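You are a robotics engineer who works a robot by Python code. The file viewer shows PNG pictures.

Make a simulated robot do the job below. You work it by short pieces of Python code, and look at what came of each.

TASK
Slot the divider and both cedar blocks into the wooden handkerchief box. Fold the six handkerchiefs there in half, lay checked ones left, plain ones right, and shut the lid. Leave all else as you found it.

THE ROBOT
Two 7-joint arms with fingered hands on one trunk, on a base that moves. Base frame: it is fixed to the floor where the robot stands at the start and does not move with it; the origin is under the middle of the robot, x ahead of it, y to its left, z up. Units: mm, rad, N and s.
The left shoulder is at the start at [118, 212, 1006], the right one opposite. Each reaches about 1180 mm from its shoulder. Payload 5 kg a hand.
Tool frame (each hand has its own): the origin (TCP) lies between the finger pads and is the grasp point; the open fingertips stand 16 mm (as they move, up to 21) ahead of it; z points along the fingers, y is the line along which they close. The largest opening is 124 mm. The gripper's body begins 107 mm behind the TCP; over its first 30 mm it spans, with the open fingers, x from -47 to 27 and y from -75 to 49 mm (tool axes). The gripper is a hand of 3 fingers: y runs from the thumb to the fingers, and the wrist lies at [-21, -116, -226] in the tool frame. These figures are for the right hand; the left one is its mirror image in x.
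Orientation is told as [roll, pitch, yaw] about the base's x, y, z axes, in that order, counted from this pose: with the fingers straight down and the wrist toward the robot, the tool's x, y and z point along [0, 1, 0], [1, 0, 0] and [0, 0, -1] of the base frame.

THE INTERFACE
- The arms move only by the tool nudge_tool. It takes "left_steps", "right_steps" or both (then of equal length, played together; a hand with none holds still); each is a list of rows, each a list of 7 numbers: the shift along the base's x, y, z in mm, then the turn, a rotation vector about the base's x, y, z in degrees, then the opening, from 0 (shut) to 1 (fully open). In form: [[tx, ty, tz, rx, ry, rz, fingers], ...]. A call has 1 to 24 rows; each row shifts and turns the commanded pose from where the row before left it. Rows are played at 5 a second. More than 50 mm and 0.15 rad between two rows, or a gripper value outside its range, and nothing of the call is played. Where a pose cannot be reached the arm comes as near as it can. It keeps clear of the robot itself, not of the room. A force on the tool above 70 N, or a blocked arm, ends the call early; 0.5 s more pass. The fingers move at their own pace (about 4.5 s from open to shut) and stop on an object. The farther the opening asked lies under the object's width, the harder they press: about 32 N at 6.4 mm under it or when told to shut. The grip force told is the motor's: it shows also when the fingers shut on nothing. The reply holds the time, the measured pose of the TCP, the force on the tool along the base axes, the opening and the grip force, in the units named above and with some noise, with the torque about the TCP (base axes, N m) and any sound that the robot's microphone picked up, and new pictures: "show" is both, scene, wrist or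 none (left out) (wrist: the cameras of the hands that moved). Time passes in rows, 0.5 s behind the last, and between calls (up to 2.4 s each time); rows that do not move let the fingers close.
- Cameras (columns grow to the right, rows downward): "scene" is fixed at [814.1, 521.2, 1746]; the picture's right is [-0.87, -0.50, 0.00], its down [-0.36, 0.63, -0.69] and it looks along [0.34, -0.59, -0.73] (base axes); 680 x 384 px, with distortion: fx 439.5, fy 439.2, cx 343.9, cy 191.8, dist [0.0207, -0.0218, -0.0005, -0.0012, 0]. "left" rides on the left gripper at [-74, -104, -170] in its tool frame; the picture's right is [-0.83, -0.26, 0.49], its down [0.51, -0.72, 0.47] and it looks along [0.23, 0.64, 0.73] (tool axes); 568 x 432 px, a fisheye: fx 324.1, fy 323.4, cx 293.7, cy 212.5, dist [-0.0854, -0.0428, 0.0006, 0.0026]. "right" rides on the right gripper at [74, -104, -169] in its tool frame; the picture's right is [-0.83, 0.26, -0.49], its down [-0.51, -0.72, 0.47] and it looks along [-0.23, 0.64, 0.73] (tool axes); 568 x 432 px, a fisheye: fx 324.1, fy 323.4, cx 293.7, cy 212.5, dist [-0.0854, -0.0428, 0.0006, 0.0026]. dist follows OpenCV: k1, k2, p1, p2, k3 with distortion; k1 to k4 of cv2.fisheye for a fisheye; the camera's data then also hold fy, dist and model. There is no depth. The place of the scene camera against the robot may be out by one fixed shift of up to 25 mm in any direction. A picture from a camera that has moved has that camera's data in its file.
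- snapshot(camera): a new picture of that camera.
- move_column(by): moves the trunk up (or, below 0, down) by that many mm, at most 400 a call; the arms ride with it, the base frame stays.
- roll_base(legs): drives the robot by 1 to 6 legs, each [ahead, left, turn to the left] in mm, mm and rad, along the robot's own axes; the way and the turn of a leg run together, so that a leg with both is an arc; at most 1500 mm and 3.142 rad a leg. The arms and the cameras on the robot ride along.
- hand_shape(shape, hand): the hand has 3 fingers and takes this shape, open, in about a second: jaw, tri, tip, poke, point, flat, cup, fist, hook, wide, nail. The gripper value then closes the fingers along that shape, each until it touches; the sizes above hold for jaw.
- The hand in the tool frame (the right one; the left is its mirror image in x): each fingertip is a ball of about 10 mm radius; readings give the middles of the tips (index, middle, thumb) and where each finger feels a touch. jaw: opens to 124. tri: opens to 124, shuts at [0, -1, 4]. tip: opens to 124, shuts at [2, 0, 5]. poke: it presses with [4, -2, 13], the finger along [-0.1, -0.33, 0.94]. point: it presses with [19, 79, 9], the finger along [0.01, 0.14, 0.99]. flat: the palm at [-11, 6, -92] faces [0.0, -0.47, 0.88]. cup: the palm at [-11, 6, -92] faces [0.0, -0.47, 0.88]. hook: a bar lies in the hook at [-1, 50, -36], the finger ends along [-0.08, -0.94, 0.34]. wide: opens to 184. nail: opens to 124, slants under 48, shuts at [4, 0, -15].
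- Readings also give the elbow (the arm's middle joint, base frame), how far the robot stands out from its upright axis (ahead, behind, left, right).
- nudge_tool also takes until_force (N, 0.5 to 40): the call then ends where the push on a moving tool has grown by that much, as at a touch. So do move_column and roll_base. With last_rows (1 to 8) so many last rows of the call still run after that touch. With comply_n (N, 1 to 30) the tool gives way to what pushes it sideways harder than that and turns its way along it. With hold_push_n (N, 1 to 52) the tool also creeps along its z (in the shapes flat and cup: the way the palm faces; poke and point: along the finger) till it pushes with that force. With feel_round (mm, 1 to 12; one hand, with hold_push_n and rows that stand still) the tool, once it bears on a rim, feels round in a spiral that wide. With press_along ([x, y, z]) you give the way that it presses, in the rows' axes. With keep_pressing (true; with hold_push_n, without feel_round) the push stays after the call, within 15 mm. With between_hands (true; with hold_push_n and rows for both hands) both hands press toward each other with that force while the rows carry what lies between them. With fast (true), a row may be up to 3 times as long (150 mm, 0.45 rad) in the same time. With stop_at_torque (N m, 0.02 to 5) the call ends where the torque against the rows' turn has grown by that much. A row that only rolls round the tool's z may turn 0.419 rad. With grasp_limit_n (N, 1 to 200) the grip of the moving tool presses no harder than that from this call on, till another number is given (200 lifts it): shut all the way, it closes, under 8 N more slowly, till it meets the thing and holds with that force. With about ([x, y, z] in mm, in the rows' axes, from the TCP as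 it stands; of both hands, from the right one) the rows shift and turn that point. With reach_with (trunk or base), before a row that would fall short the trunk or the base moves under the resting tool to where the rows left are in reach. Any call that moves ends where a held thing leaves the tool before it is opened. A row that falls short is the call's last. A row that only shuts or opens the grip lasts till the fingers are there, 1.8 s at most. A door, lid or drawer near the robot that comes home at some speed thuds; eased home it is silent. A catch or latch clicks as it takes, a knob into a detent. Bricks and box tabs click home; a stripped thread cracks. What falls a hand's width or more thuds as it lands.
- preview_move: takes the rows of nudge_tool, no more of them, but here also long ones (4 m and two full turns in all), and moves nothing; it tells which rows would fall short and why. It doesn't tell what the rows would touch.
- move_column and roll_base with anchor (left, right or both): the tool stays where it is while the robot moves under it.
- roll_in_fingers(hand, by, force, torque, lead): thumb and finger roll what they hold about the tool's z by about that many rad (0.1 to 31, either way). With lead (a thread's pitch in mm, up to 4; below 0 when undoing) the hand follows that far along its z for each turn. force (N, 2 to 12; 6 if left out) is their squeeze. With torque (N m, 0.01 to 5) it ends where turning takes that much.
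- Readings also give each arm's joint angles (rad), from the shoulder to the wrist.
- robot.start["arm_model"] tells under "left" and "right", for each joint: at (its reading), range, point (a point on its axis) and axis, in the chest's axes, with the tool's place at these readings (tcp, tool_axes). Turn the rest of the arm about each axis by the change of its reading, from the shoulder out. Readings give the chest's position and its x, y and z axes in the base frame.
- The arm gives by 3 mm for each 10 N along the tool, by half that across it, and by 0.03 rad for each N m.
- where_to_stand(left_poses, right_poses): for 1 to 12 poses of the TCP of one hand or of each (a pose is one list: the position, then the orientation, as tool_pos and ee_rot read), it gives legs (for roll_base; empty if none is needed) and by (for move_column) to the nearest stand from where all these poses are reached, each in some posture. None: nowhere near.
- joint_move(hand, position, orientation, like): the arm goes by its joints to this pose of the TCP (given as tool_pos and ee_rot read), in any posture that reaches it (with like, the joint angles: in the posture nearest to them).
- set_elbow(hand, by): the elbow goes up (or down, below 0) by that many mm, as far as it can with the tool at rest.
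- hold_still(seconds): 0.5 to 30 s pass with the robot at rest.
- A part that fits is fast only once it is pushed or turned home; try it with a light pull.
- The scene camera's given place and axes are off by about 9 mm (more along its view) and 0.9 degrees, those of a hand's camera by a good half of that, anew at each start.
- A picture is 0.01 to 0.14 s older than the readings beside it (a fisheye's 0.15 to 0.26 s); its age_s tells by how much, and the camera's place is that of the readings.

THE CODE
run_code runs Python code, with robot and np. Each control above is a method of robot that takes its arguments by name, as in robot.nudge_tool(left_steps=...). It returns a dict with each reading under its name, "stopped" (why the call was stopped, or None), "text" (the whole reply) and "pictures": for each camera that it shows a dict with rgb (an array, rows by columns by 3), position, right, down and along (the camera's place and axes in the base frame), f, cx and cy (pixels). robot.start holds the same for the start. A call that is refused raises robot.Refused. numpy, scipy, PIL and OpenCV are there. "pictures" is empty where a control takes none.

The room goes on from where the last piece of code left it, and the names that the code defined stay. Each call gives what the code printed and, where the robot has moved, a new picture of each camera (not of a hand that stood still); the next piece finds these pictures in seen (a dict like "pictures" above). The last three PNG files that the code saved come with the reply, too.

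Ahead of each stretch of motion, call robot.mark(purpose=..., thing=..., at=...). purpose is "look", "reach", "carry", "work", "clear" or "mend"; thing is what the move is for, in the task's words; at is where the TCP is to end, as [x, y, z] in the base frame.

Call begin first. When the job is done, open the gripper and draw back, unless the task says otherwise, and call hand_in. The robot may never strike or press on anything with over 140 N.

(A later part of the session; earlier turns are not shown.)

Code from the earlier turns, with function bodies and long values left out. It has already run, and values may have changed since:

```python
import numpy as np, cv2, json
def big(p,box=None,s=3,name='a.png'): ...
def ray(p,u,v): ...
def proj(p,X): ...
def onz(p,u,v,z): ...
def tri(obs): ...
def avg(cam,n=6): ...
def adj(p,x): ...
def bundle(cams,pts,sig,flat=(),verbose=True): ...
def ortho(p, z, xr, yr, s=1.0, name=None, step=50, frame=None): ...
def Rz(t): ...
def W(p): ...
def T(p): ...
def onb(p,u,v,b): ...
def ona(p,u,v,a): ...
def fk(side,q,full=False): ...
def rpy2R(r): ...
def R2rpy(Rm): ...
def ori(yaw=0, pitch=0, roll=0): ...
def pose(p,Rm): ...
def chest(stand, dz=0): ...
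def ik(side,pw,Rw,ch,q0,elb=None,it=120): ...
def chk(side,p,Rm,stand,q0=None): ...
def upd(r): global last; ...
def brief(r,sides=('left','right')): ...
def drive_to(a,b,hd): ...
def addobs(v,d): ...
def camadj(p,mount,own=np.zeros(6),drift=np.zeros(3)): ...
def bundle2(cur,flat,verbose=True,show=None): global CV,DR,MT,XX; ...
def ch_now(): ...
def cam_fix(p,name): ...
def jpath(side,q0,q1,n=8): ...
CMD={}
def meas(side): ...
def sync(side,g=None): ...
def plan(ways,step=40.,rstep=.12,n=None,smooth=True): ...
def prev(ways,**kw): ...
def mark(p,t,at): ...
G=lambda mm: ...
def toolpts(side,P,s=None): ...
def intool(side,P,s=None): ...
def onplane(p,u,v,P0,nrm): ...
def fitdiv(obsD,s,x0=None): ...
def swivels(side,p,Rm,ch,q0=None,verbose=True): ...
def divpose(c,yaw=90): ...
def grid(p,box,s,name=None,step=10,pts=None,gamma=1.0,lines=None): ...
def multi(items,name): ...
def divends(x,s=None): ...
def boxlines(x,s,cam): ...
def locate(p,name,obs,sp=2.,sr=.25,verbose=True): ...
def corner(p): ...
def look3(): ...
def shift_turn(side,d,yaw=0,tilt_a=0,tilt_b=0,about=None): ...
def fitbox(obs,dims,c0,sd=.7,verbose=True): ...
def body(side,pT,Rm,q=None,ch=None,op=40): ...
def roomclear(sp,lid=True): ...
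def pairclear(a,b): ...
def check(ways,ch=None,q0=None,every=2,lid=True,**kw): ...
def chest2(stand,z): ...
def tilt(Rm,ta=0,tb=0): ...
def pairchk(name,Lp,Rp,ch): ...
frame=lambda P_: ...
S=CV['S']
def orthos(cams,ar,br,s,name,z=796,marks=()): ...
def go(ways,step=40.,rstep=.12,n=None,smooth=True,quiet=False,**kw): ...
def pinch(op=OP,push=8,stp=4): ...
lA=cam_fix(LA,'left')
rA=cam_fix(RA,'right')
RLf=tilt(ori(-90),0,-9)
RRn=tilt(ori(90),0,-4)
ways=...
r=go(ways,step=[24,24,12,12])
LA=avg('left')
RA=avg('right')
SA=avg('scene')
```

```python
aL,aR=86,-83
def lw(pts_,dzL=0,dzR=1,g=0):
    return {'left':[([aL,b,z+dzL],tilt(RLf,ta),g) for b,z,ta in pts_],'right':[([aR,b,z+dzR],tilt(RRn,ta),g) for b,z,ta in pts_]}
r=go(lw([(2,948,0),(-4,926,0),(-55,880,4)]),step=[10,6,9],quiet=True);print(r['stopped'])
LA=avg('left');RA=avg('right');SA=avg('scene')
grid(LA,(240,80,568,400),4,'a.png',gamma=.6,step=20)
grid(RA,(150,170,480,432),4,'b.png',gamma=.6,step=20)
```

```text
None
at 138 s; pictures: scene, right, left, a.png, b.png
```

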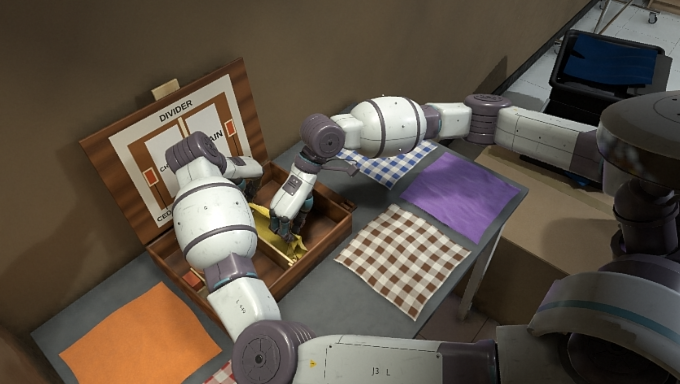

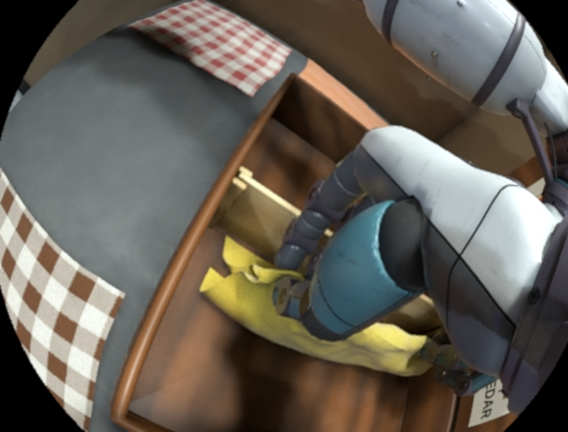

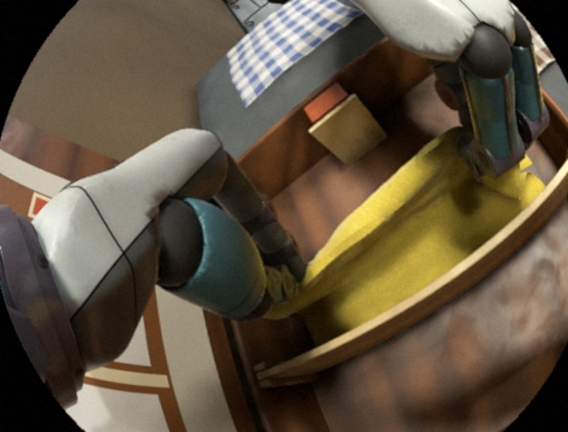

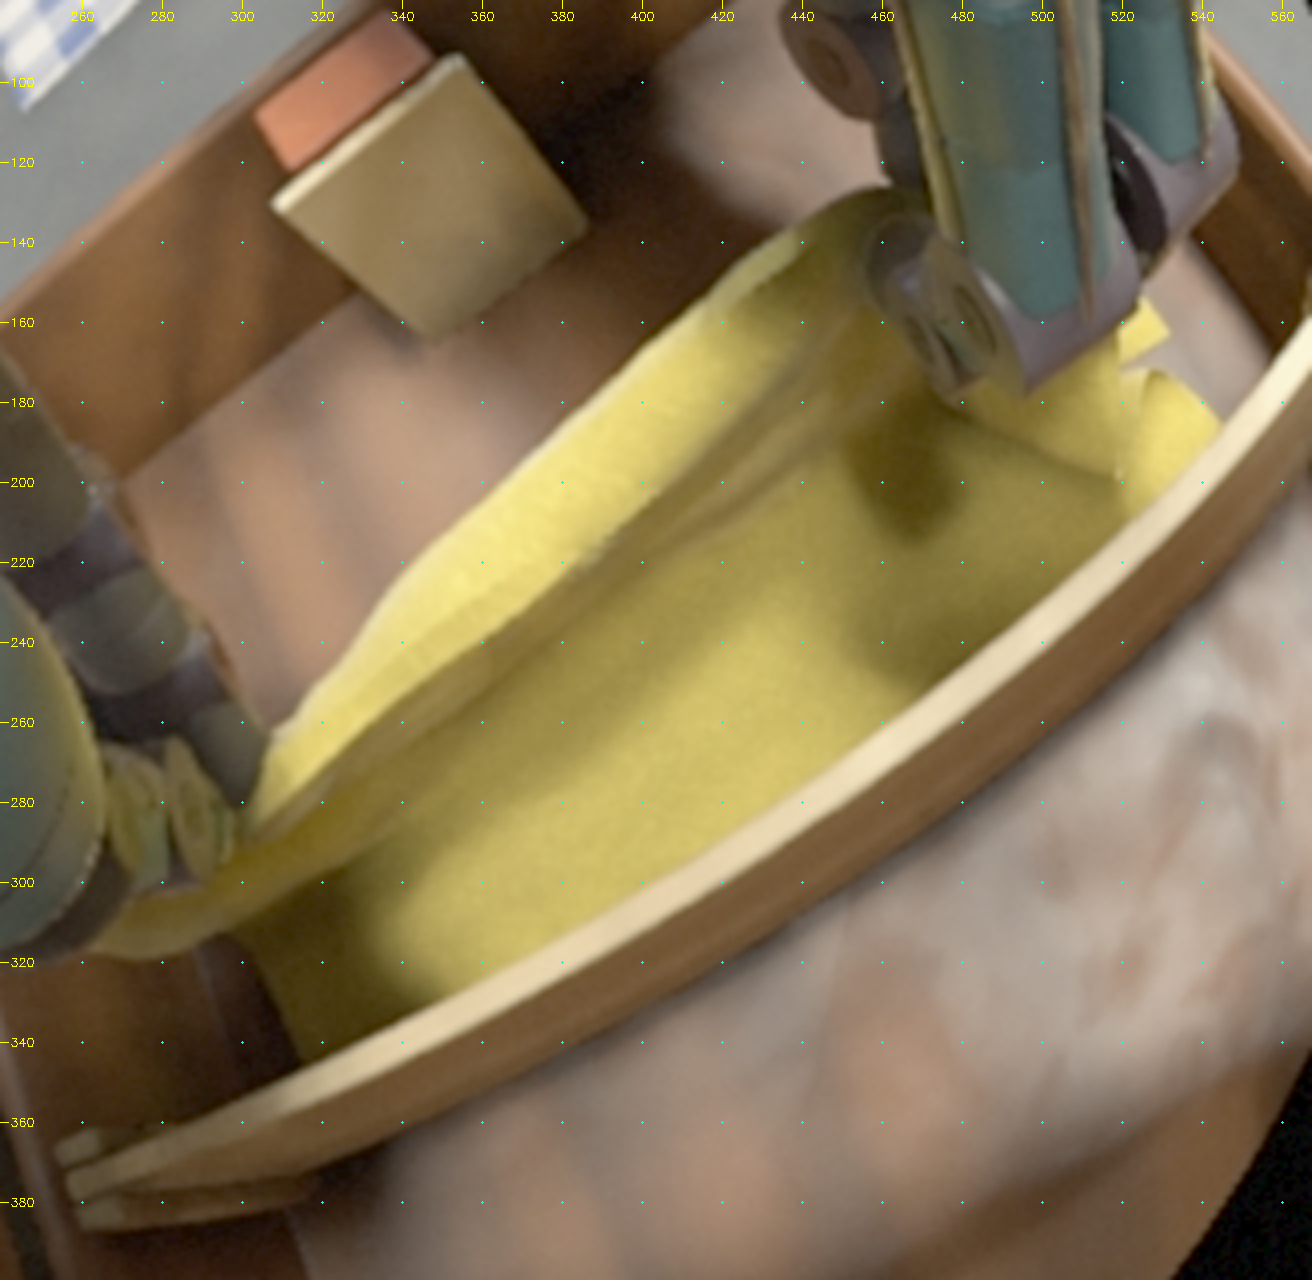

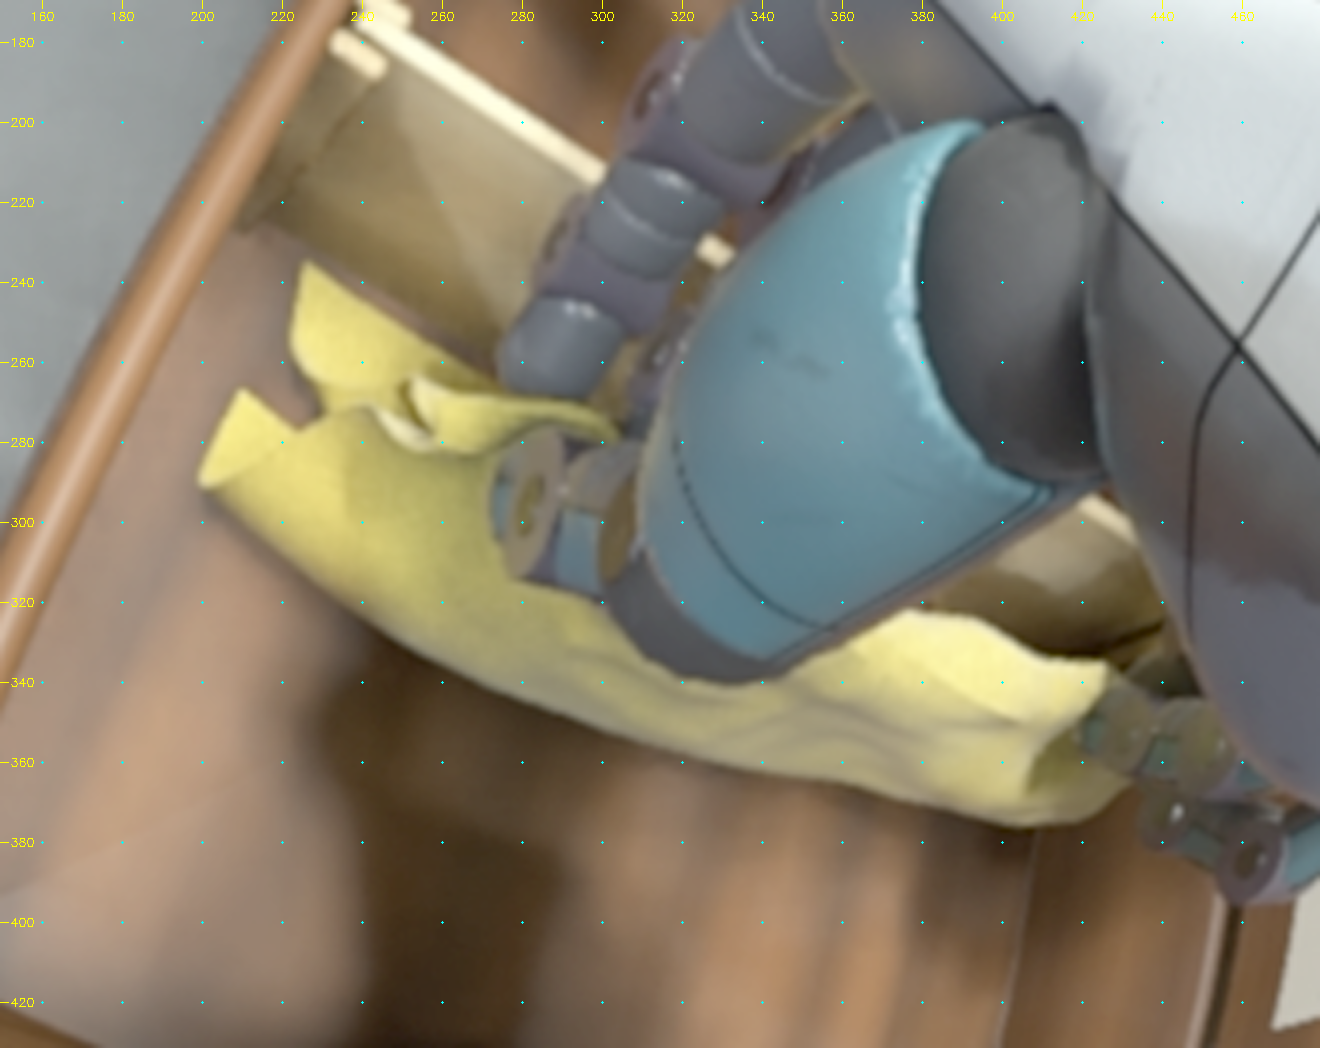

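```python
rA=cam_fix(RA,'right');lA=cam_fix(LA,'left')
print([T(onz(rA,*uv,803)) for uv in[(226,234),(210,267),(199,291),(300,352),(370,368)]],T(onz(rA,213,227,801)))
r=go(lw([(-98,846,8),(-120,826,9)]),step=[6,5],until_force=4)
LA=avg('left');RA=avg('right');SA=avg('scene')
grid(LA,(220,60,568,400),3.8,'a.png',gamma=.6,step=20)
grid(RA,(150,140,480,432),4,'b.png',gamma=.6,step=20)
```

```text
[array([-122. ,   -1.5,  803. ]), array([-122.7,  -39.5,  803. ]), array([-122.9,  -64.2,  803. ]), array([-18.9, -73.7, 803. ]), array([ 72.1, -62.5, 803. ])] [-135.2   -1.2  801. ]
t 142.2 stopped: None
  l T [  86.2 -121.4  826.2] rpy [  9.1   9.  -89.9] F [-0.5 -0.2  0.6] open 0.0 grip 32.2 elb [-318.  162. 1009.] q [1.7, 0.44, -1.0, 1.15, 1.4, -1.37, -1.08]
  r T [ -82.2 -121.   826.6] rpy [-4.  -8.7 90.1] F [0.9 0.1 0.3] open 6.6 grip 8.2 elb [-331. -629.  983.] q [1.64, 0.48, -1.2, 1.62, 1.54, -1.01, -0.65]
   | left joints allow a turn about the tool's z of: [1.92, -1.396]
   | right joints allow a turn about the tool's z of: [2.269, -1.92]
at 142 s; pictures: scene, right, left, a.png, b.png
```

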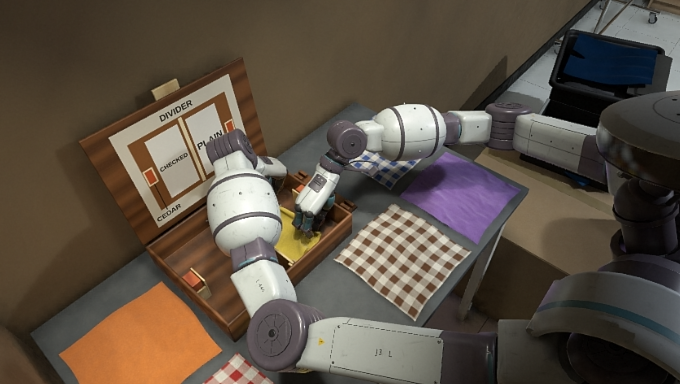

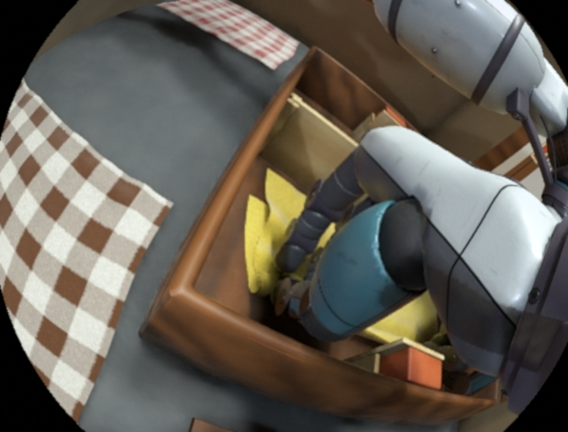

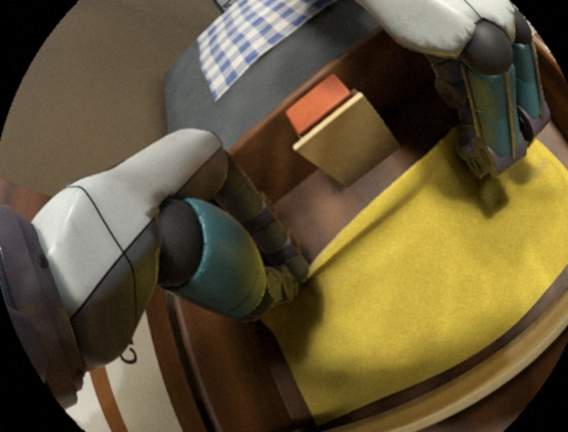

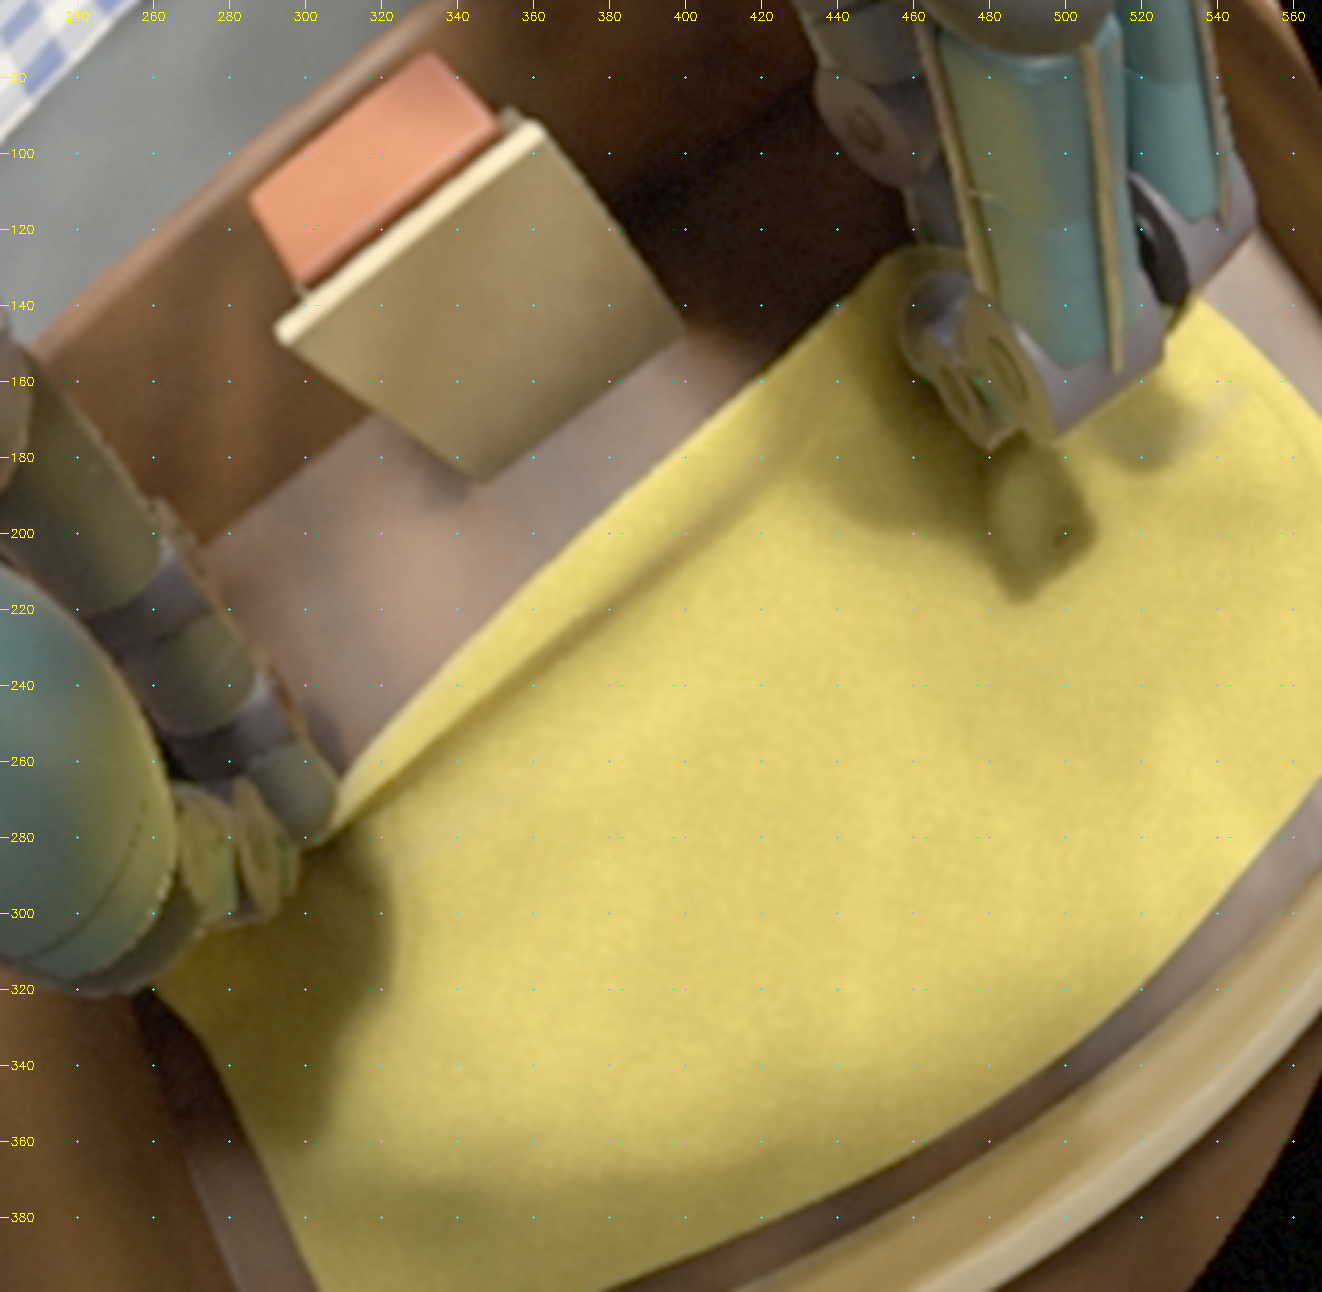

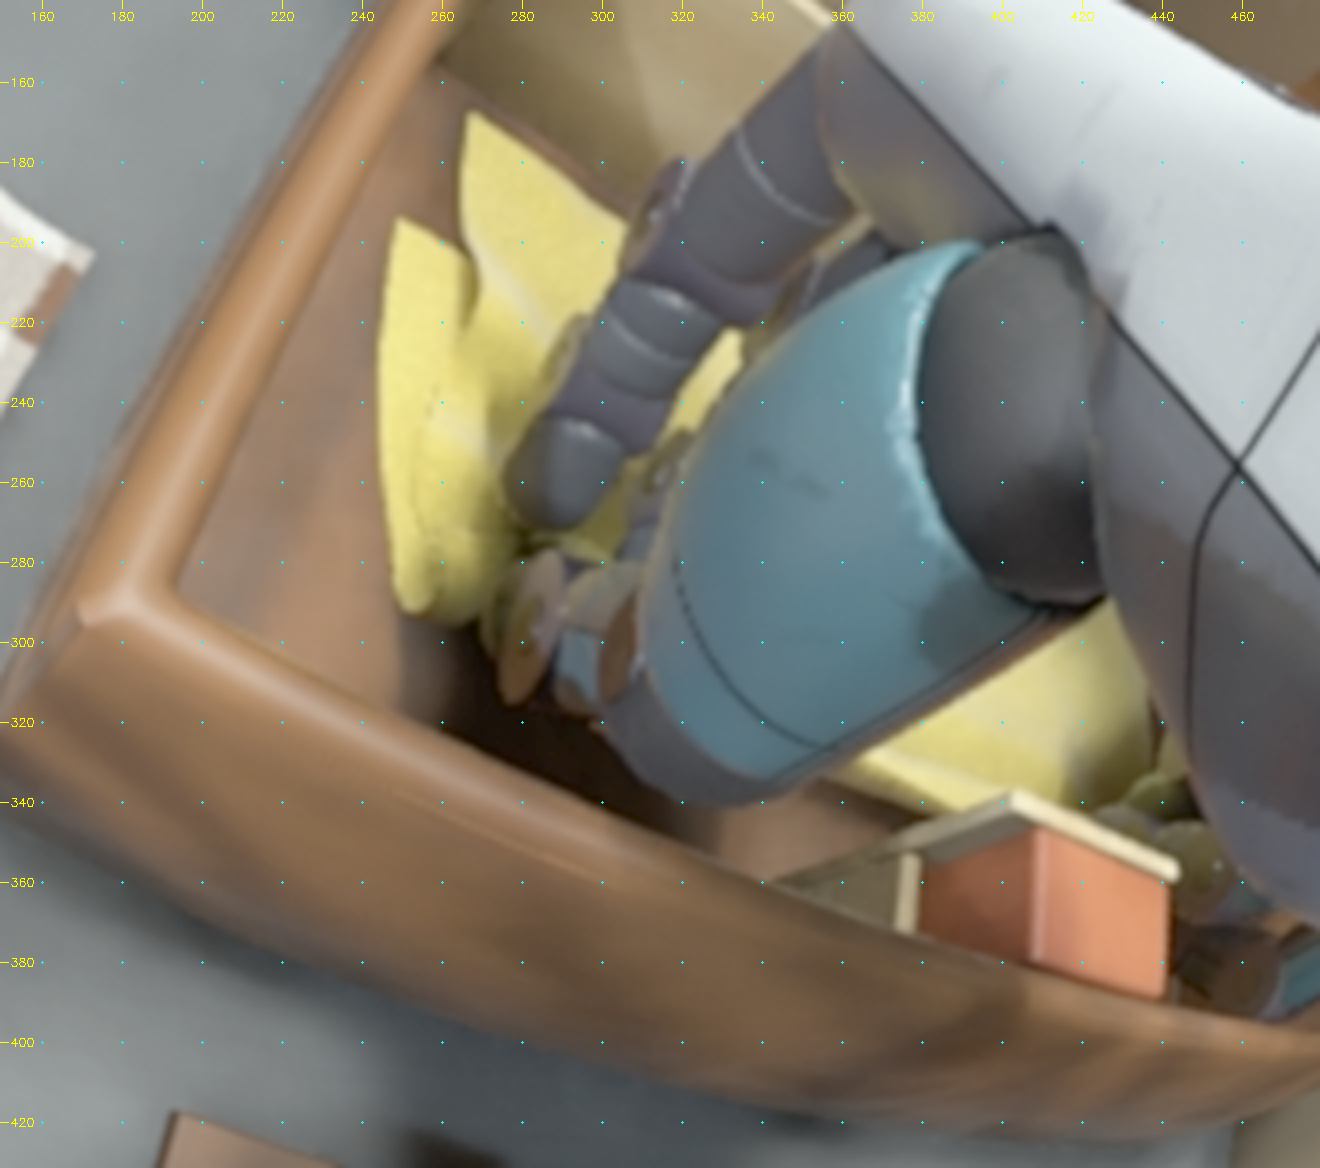

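```python
rA=cam_fix(RA,'right');lA=cam_fix(LA,'left')
print([T(onz(rA,*uv,803)) for uv in[(267,167),(249,193),(246,260),(252,293)]],T(onz(rA,252,293,812)))
print([T(onz(lA,*uv,804)) for uv in[(317,424),(400,392),(500,333),(567,264),(260,320)]])
print([T(onz(lA,*uv,z)) for uv,z in[((312,265),815),((380,195),815),((380,195),825),((450,128),820)]])
orthos([lA,rA],(-160,160),(-210,20),2.6,'a.png',z=804)
```

```text
[array([-122.9,   -8.1,  803. ]), array([-128.,  -52.,  803.]), array([-110.9, -112.5,  803. ]), array([ -99.5, -134.3,  803. ])] [-102.9 -140.3  812. ]
[array([126.7, -12.5, 804. ]), array([ 58.9, -13.9, 804. ]), array([-13.9, -13.6, 804. ]), array([-78.2, -15.8, 804. ]), array([ 137.9, -109.8,  804. ])]
[array([  72.1, -120.1,  815. ]), array([   8.6, -132.6,  815. ]), array([   7.4, -127.5,  825. ]), array([ -55.9, -136.9,  820. ])]
at 142 s; pictures: a.png
```

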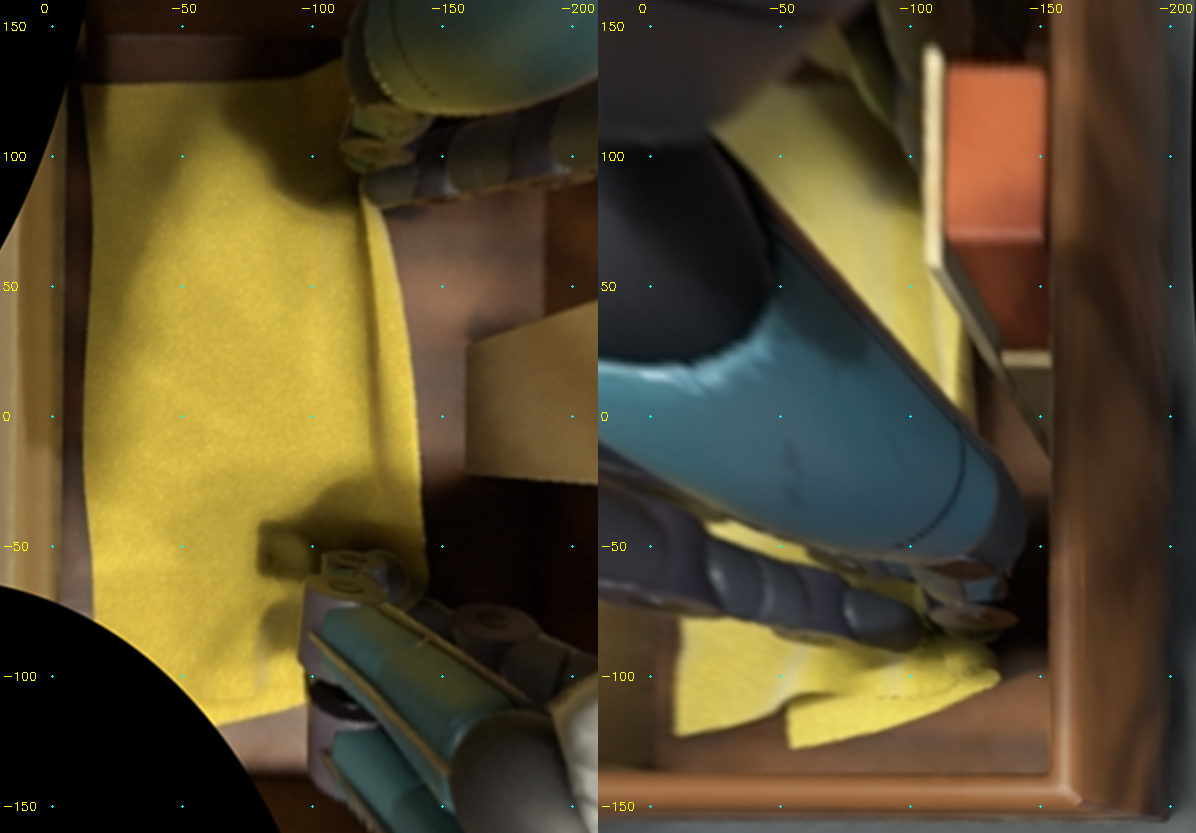

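```python
mark('clear','plain yellow handkerchief',[86,-105,900])
r=go({'left':[(None,None,G(26))],'right':[(None,None,G(28))]},n=[2],quiet=True)
r=go({'left':[([86,-119,850],None,G(26)),([80,-100,905],RLf,G(30))],'right':[([-83,-119,850],None,G(28)),([-86,-100,905],RRn,G(30))]},step=[8,16])
LA=avg('left');RA=avg('right');SA=avg('scene')
rA=cam_fix(RA,'right');lA=cam_fix(LA,'left')
orthos([lA,rA],(-160,160),(-210,20),2.8,'a.png',z=804)
grid(RA,(170,170,400,380),6,'b.png',gamma=.6,step=20)
```

```text
t 145.8 stopped: None
  l T [  79.7 -100.4  905.7] rpy [  9.1   0.1 -89.9] F [0.3 0.2 0.1] open 28.7 grip 0.1 elb [-326.  194. 1025.] q [1.72, 0.5, -0.89, 1.21, 1.54, -1.41, -1.09]
  r T [-85.7 -99.4 904.3] rpy [-3.9 -0.1 90. ] F [0.  0.3 0.3] open 30.4 grip 0.1 elb [-293. -595. 1045.] q [1.81, 0.41, -1.23, 1.62, 1.51, -1.18, -0.48]
   | left joints allow a turn about the tool's z of: [1.92, -1.396]
   | right joints allow a turn about the tool's z of: [2.094, -1.745]
at 146 s; pictures: scene, right, left, a.png, b.png
```

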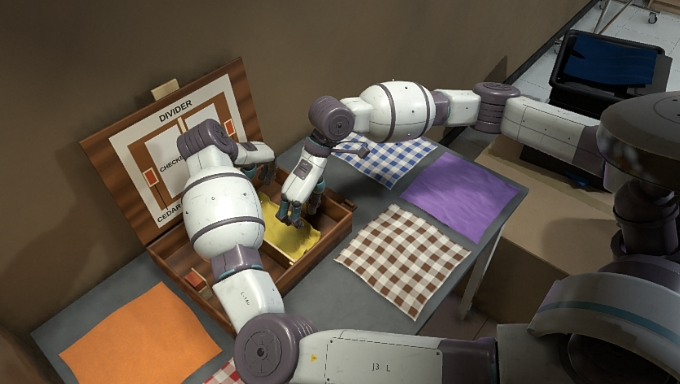

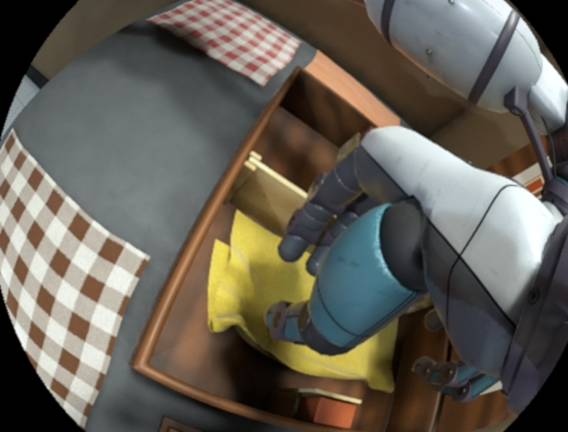

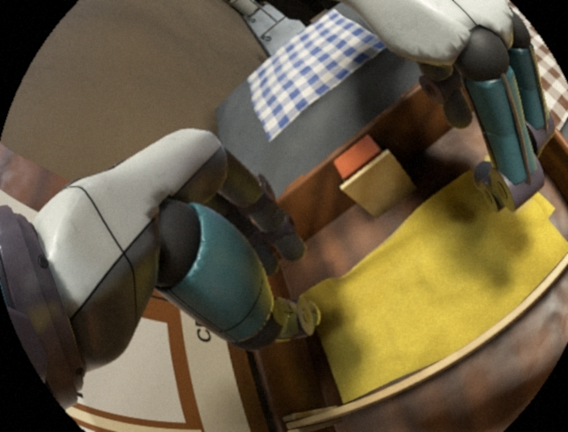

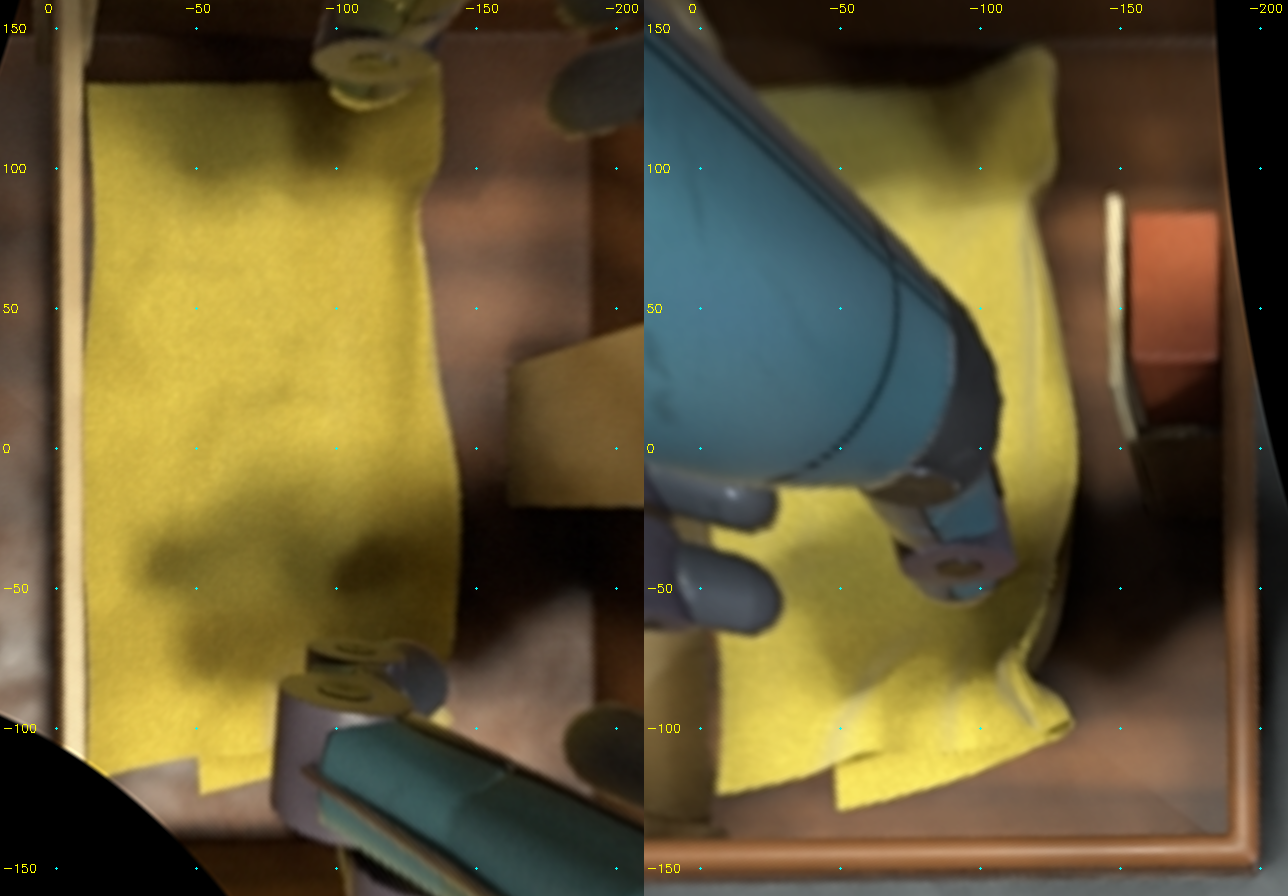

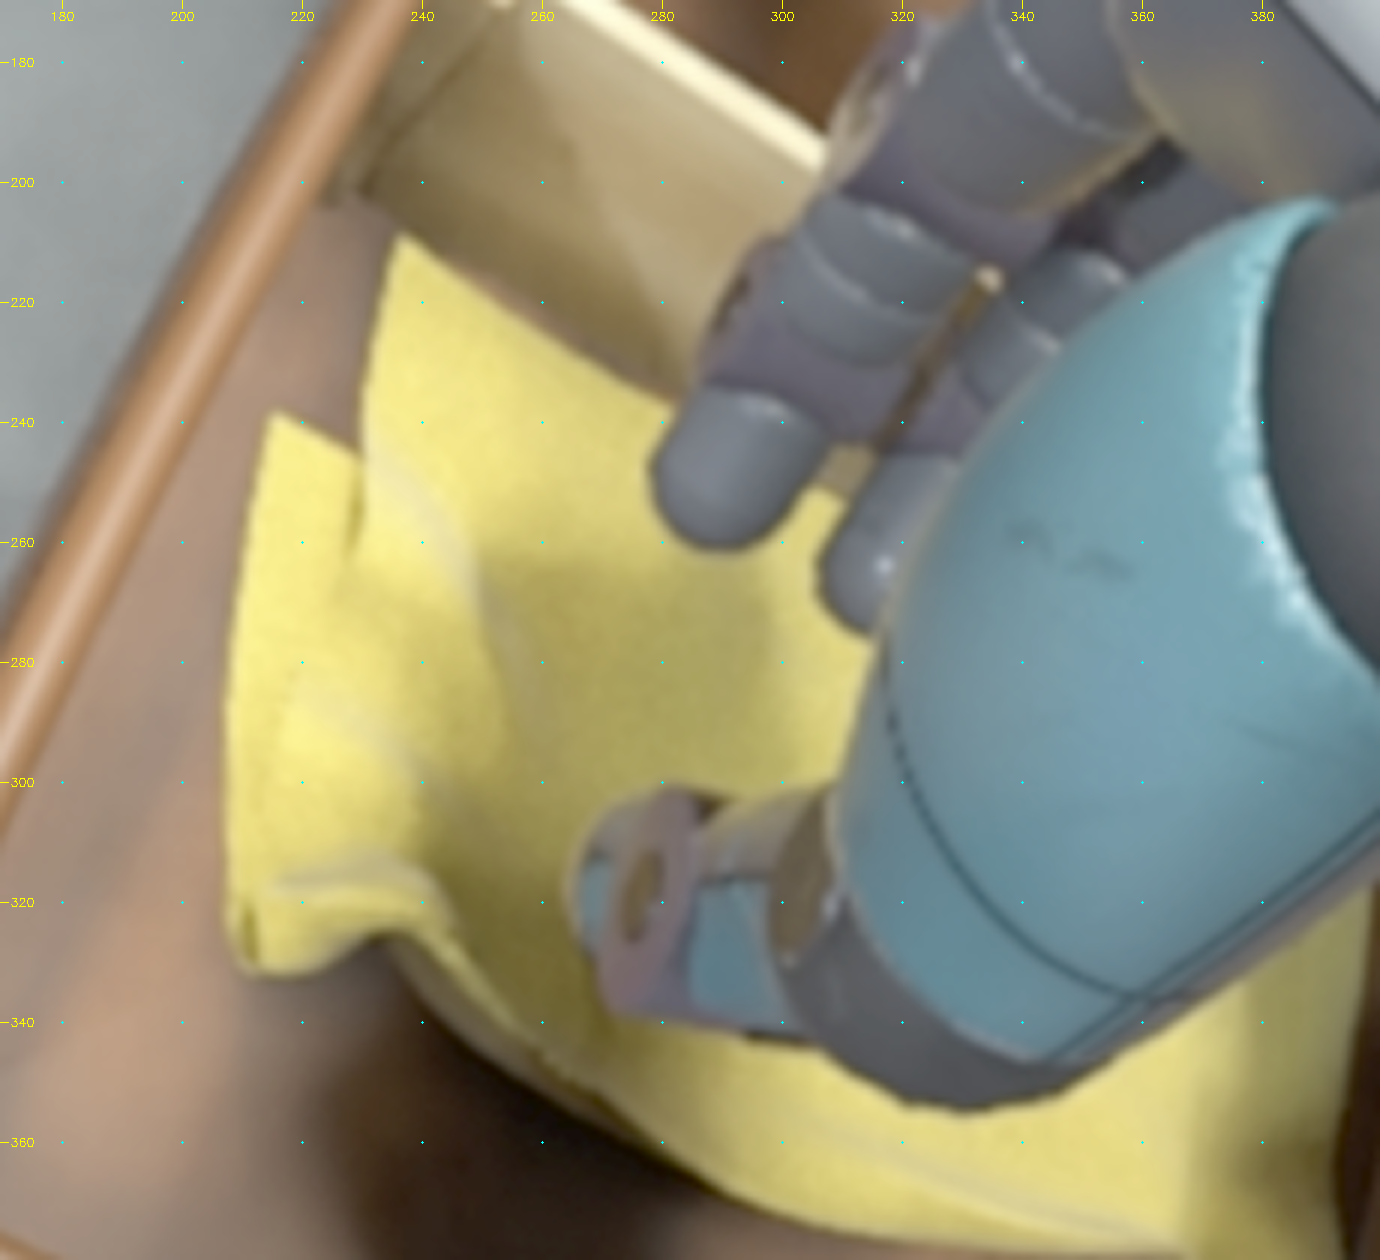

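```python
multi([(LA,(285,250,400,425),7,dict(gamma=.55)),(RA,(340,300,420,405),8,dict(gamma=.55))],'a.png')
grid(SA,(255,185,335,270),12,'b.png',gamma=.6)
print([T(onz(rA,*uv,802.5)) for uv in[(236.5,208),(215,238),(229.5,246),(208,290),(222,290)]],T(onz(rA,226,205,801)),T(onz(rA,200,232,870.5)))
```

```text
[array([-123.6,   -3.9,  802.5]), array([-129.3,  -48. ,  802.5]), array([-113.1,  -47.1,  802.5]), array([-114.5,  -98.7,  802.5]), array([-102.6,  -91.8,  802.5])] [-134.6   -6.8  801. ] [-150.6  -89.7  870.5]
at 146 s; pictures: a.png, b.png
```

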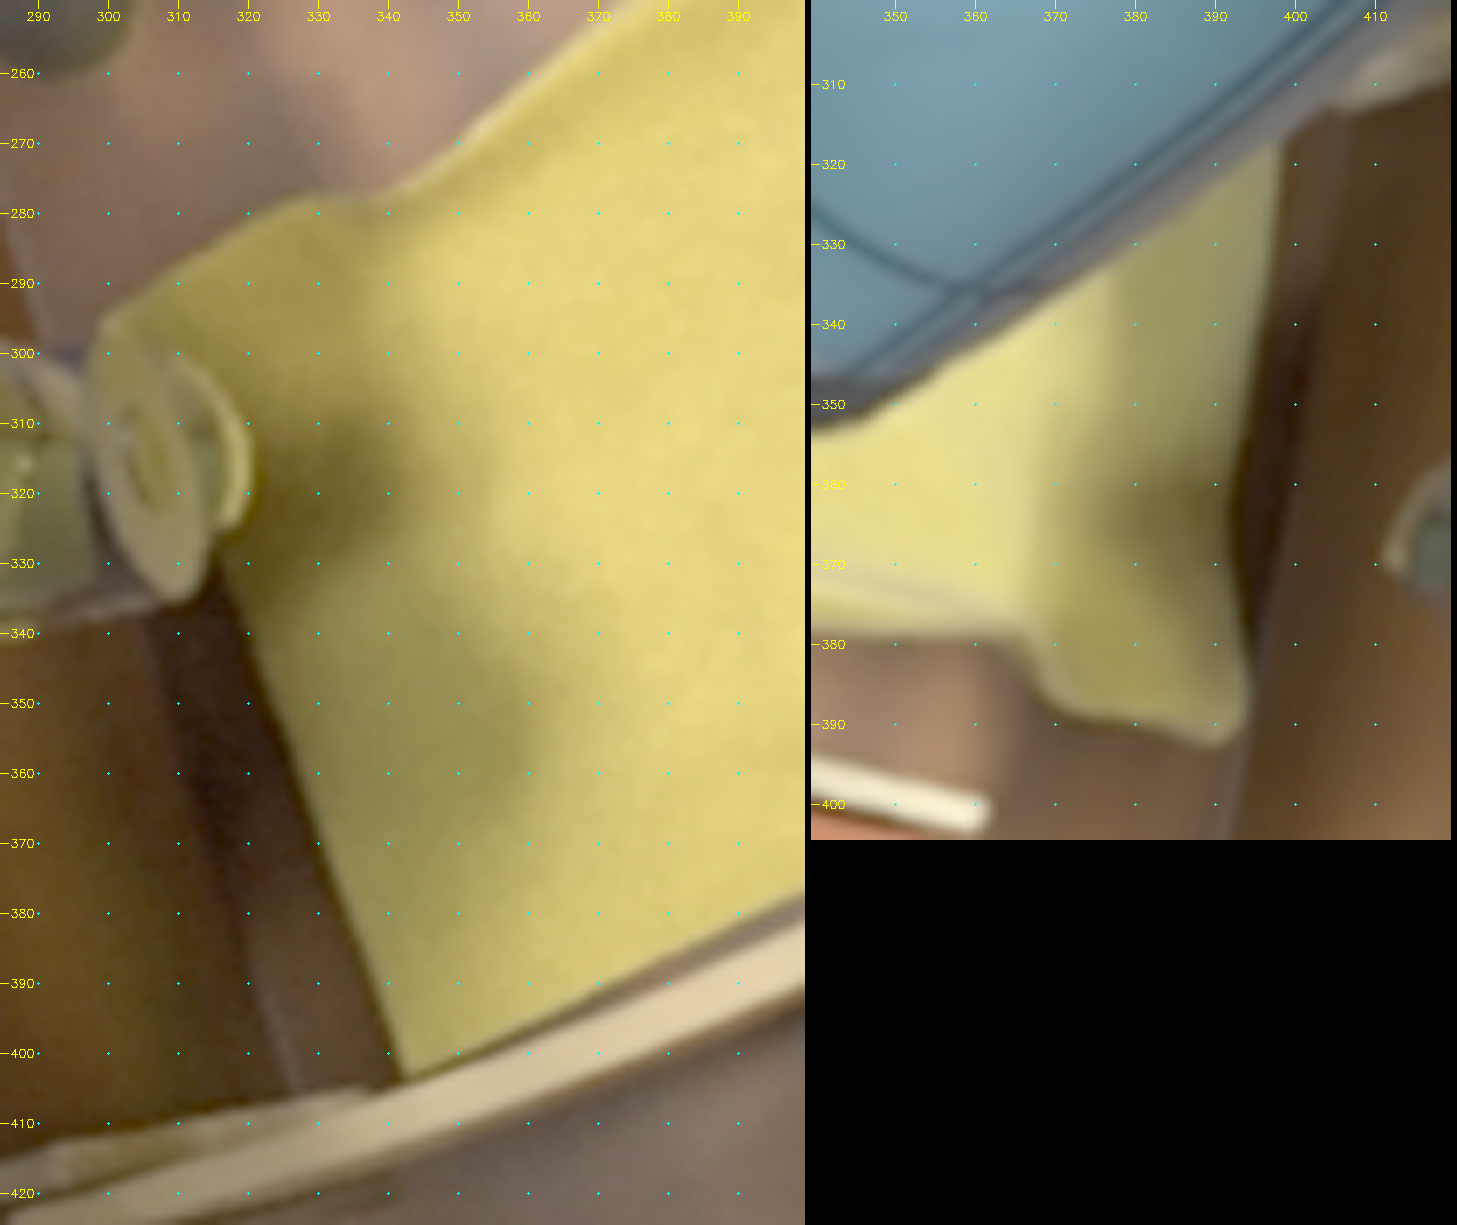

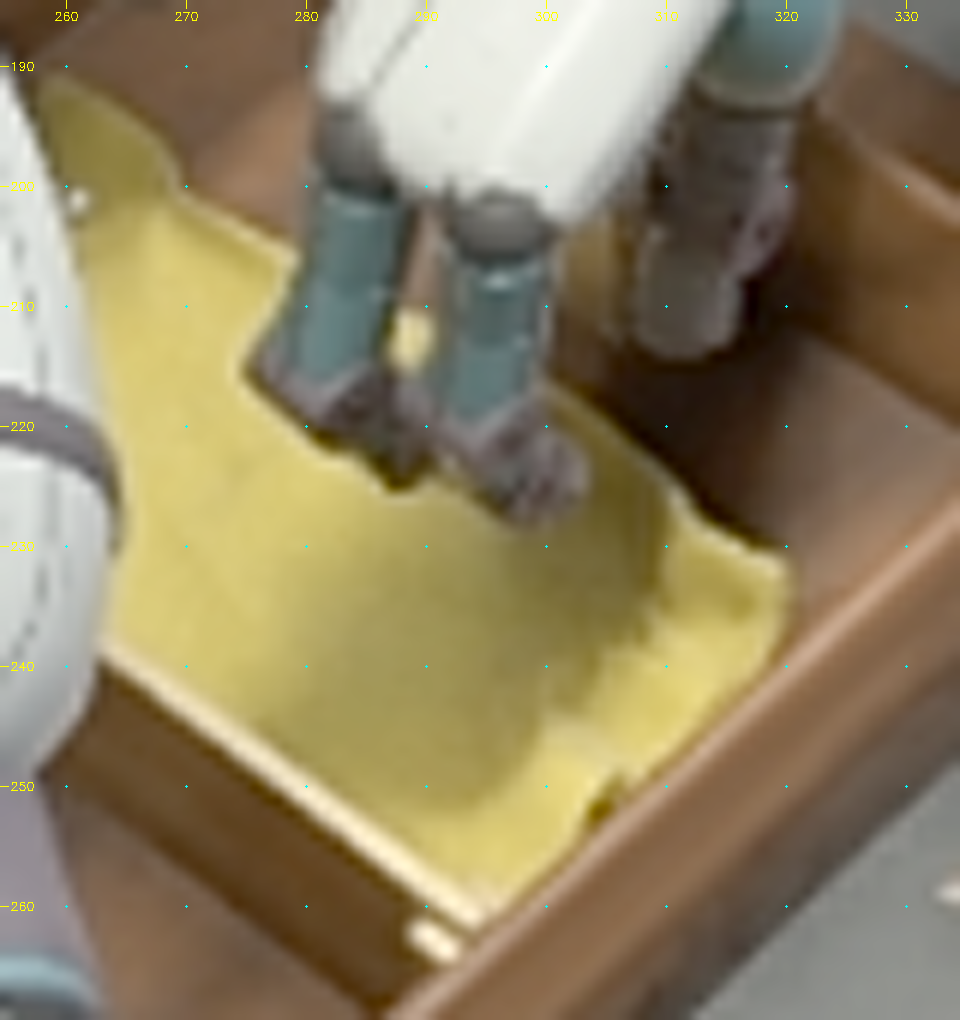

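```python
mark('mend','plain yellow handkerchief',[-119,-58,818])
r=upd(robot.hand_shape(shape='poke',hand='right'));print(r['right_fingertips'],r['right_opening']);CMD['right'][2]=1.
RP=tilt(ori(90,14),0,-2)
def tcp_for(tip,Rm,loc): return T(W(tip)-Rm@np.array(loc,float))
PK=[4,-2,13]
r=go({'right':[(tcp_for([-121,-58,835],RP,PK),RP,1.)]},step=16);print(r['right_fingertips'])
LA=avg('left');RA=avg('right');SA=avg('scene')
rA=cam_fix(RA,'right');lA=cam_fix(LA,'left')
tp=W([[-121,-58,835],[-121,-58,803]])
multi([(LA,(440,60,568,290),4.5,dict(gamma=.55,pts=proj(lA,tp))),(RA,(210,200,370,360),6,dict(gamma=.55,pts=proj(rA,tp)))],'a.png')
```

```text
[[4.7, 5.7, 5.6], [-13.2, -3.9, -50.0], [16.3, -0.2, -44.8]] 0.0
t 148.9 stopped: None
  r T [-117.1  -59.8  847.5] rpy [ -2.2 -14.   90.8] F [ 0.2 -0.1  0.1] open 0.0 grip 0.1 elb [-325. -603.  971.] q [1.63, 0.43, -1.18, 1.66, 1.54, -0.96, -0.58]
   | right joints allow a turn about the tool's z of: [2.443, -2.094]
[[4.5, 0.1, 3.9], [-13.1, -4.0, -56.7], [7.7, -3.7, -48.8]]
at 149 s; pictures: scene, right, a.png
```

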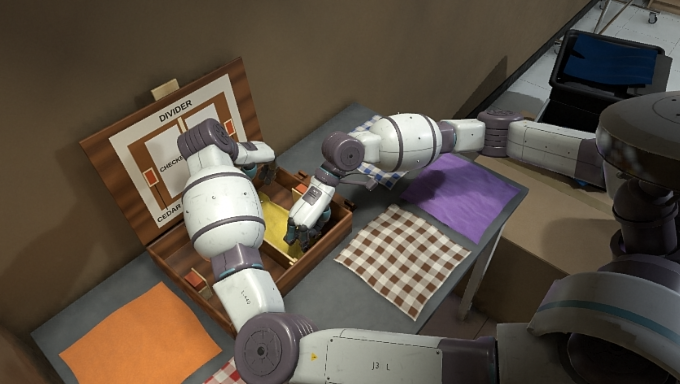

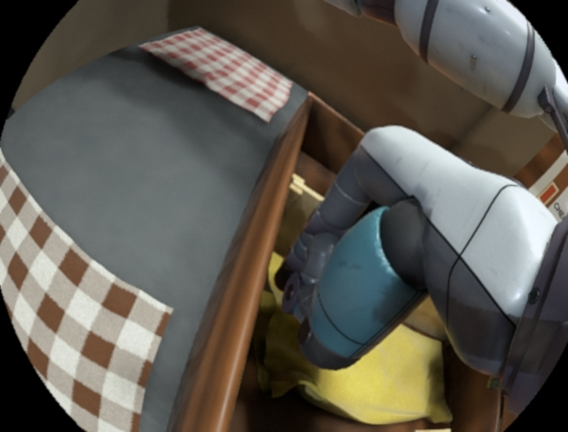

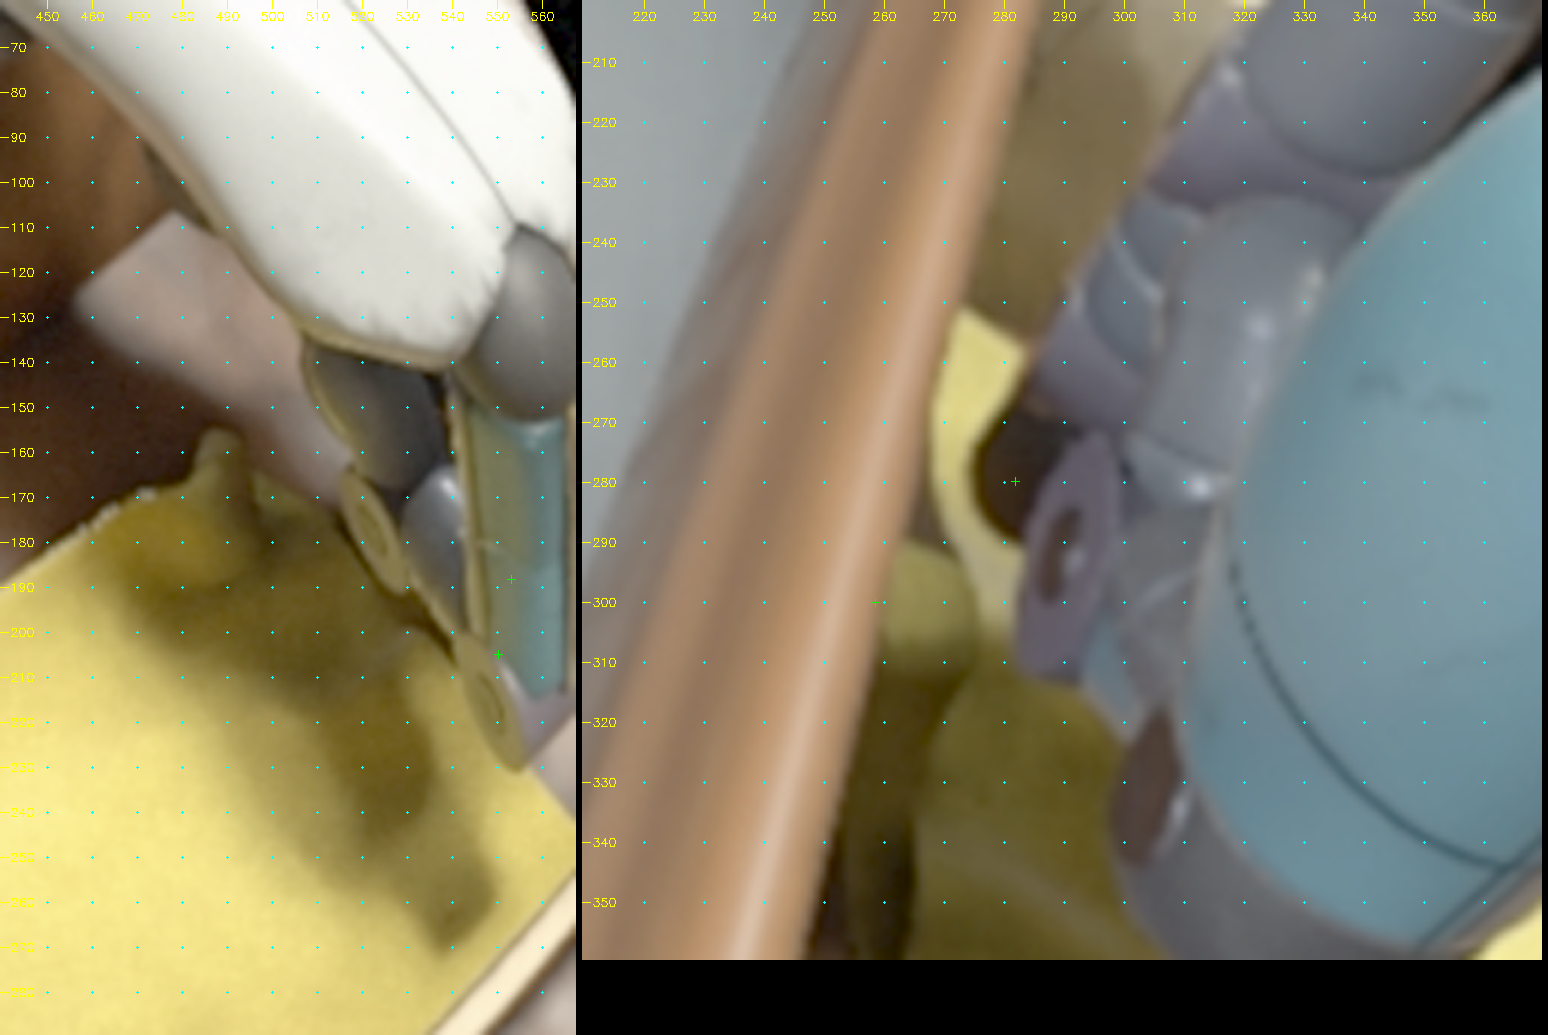

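```python
RP=tilt(ori(90,14),0,6)
r=go({'right':[(tcp_for([-119,-57,812],RP,PK),RP,1.),(tcp_for([-119,-57,798],RP,PK),RP,1.)]},step=[8,3],until_force=2);print(r.get('right_touch'))
RA=avg('right');rA=cam_fix(RA,'right')
grid(RA,(210,200,370,360),6,'a.png',gamma=.5)
```

```text
t 150.9 stopped: stopped in row 5 (right hand): the force on the tool changed by as much as was asked; the commanded pose now lies on the row's line, as far along as the tool got
  r T [-113.5  -58.3  822.2] rpy [  6.2 -13.8  88.3] F [0.1 0.  0.8] open 0.0 grip 0.0 elb [-325. -586.  958.] q [1.6, 0.39, -1.17, 1.55, 1.64, -1.02, -0.61]
   | right joints allow a turn about the tool's z of: [2.269, -0.698]
   | stopped in row 5 (right hand): the force on the tool changed by as much as was asked; the commanded pose now lies on the row's line, as far along as the tool got
None
at 151 s; pictures: scene, right, a.png
```

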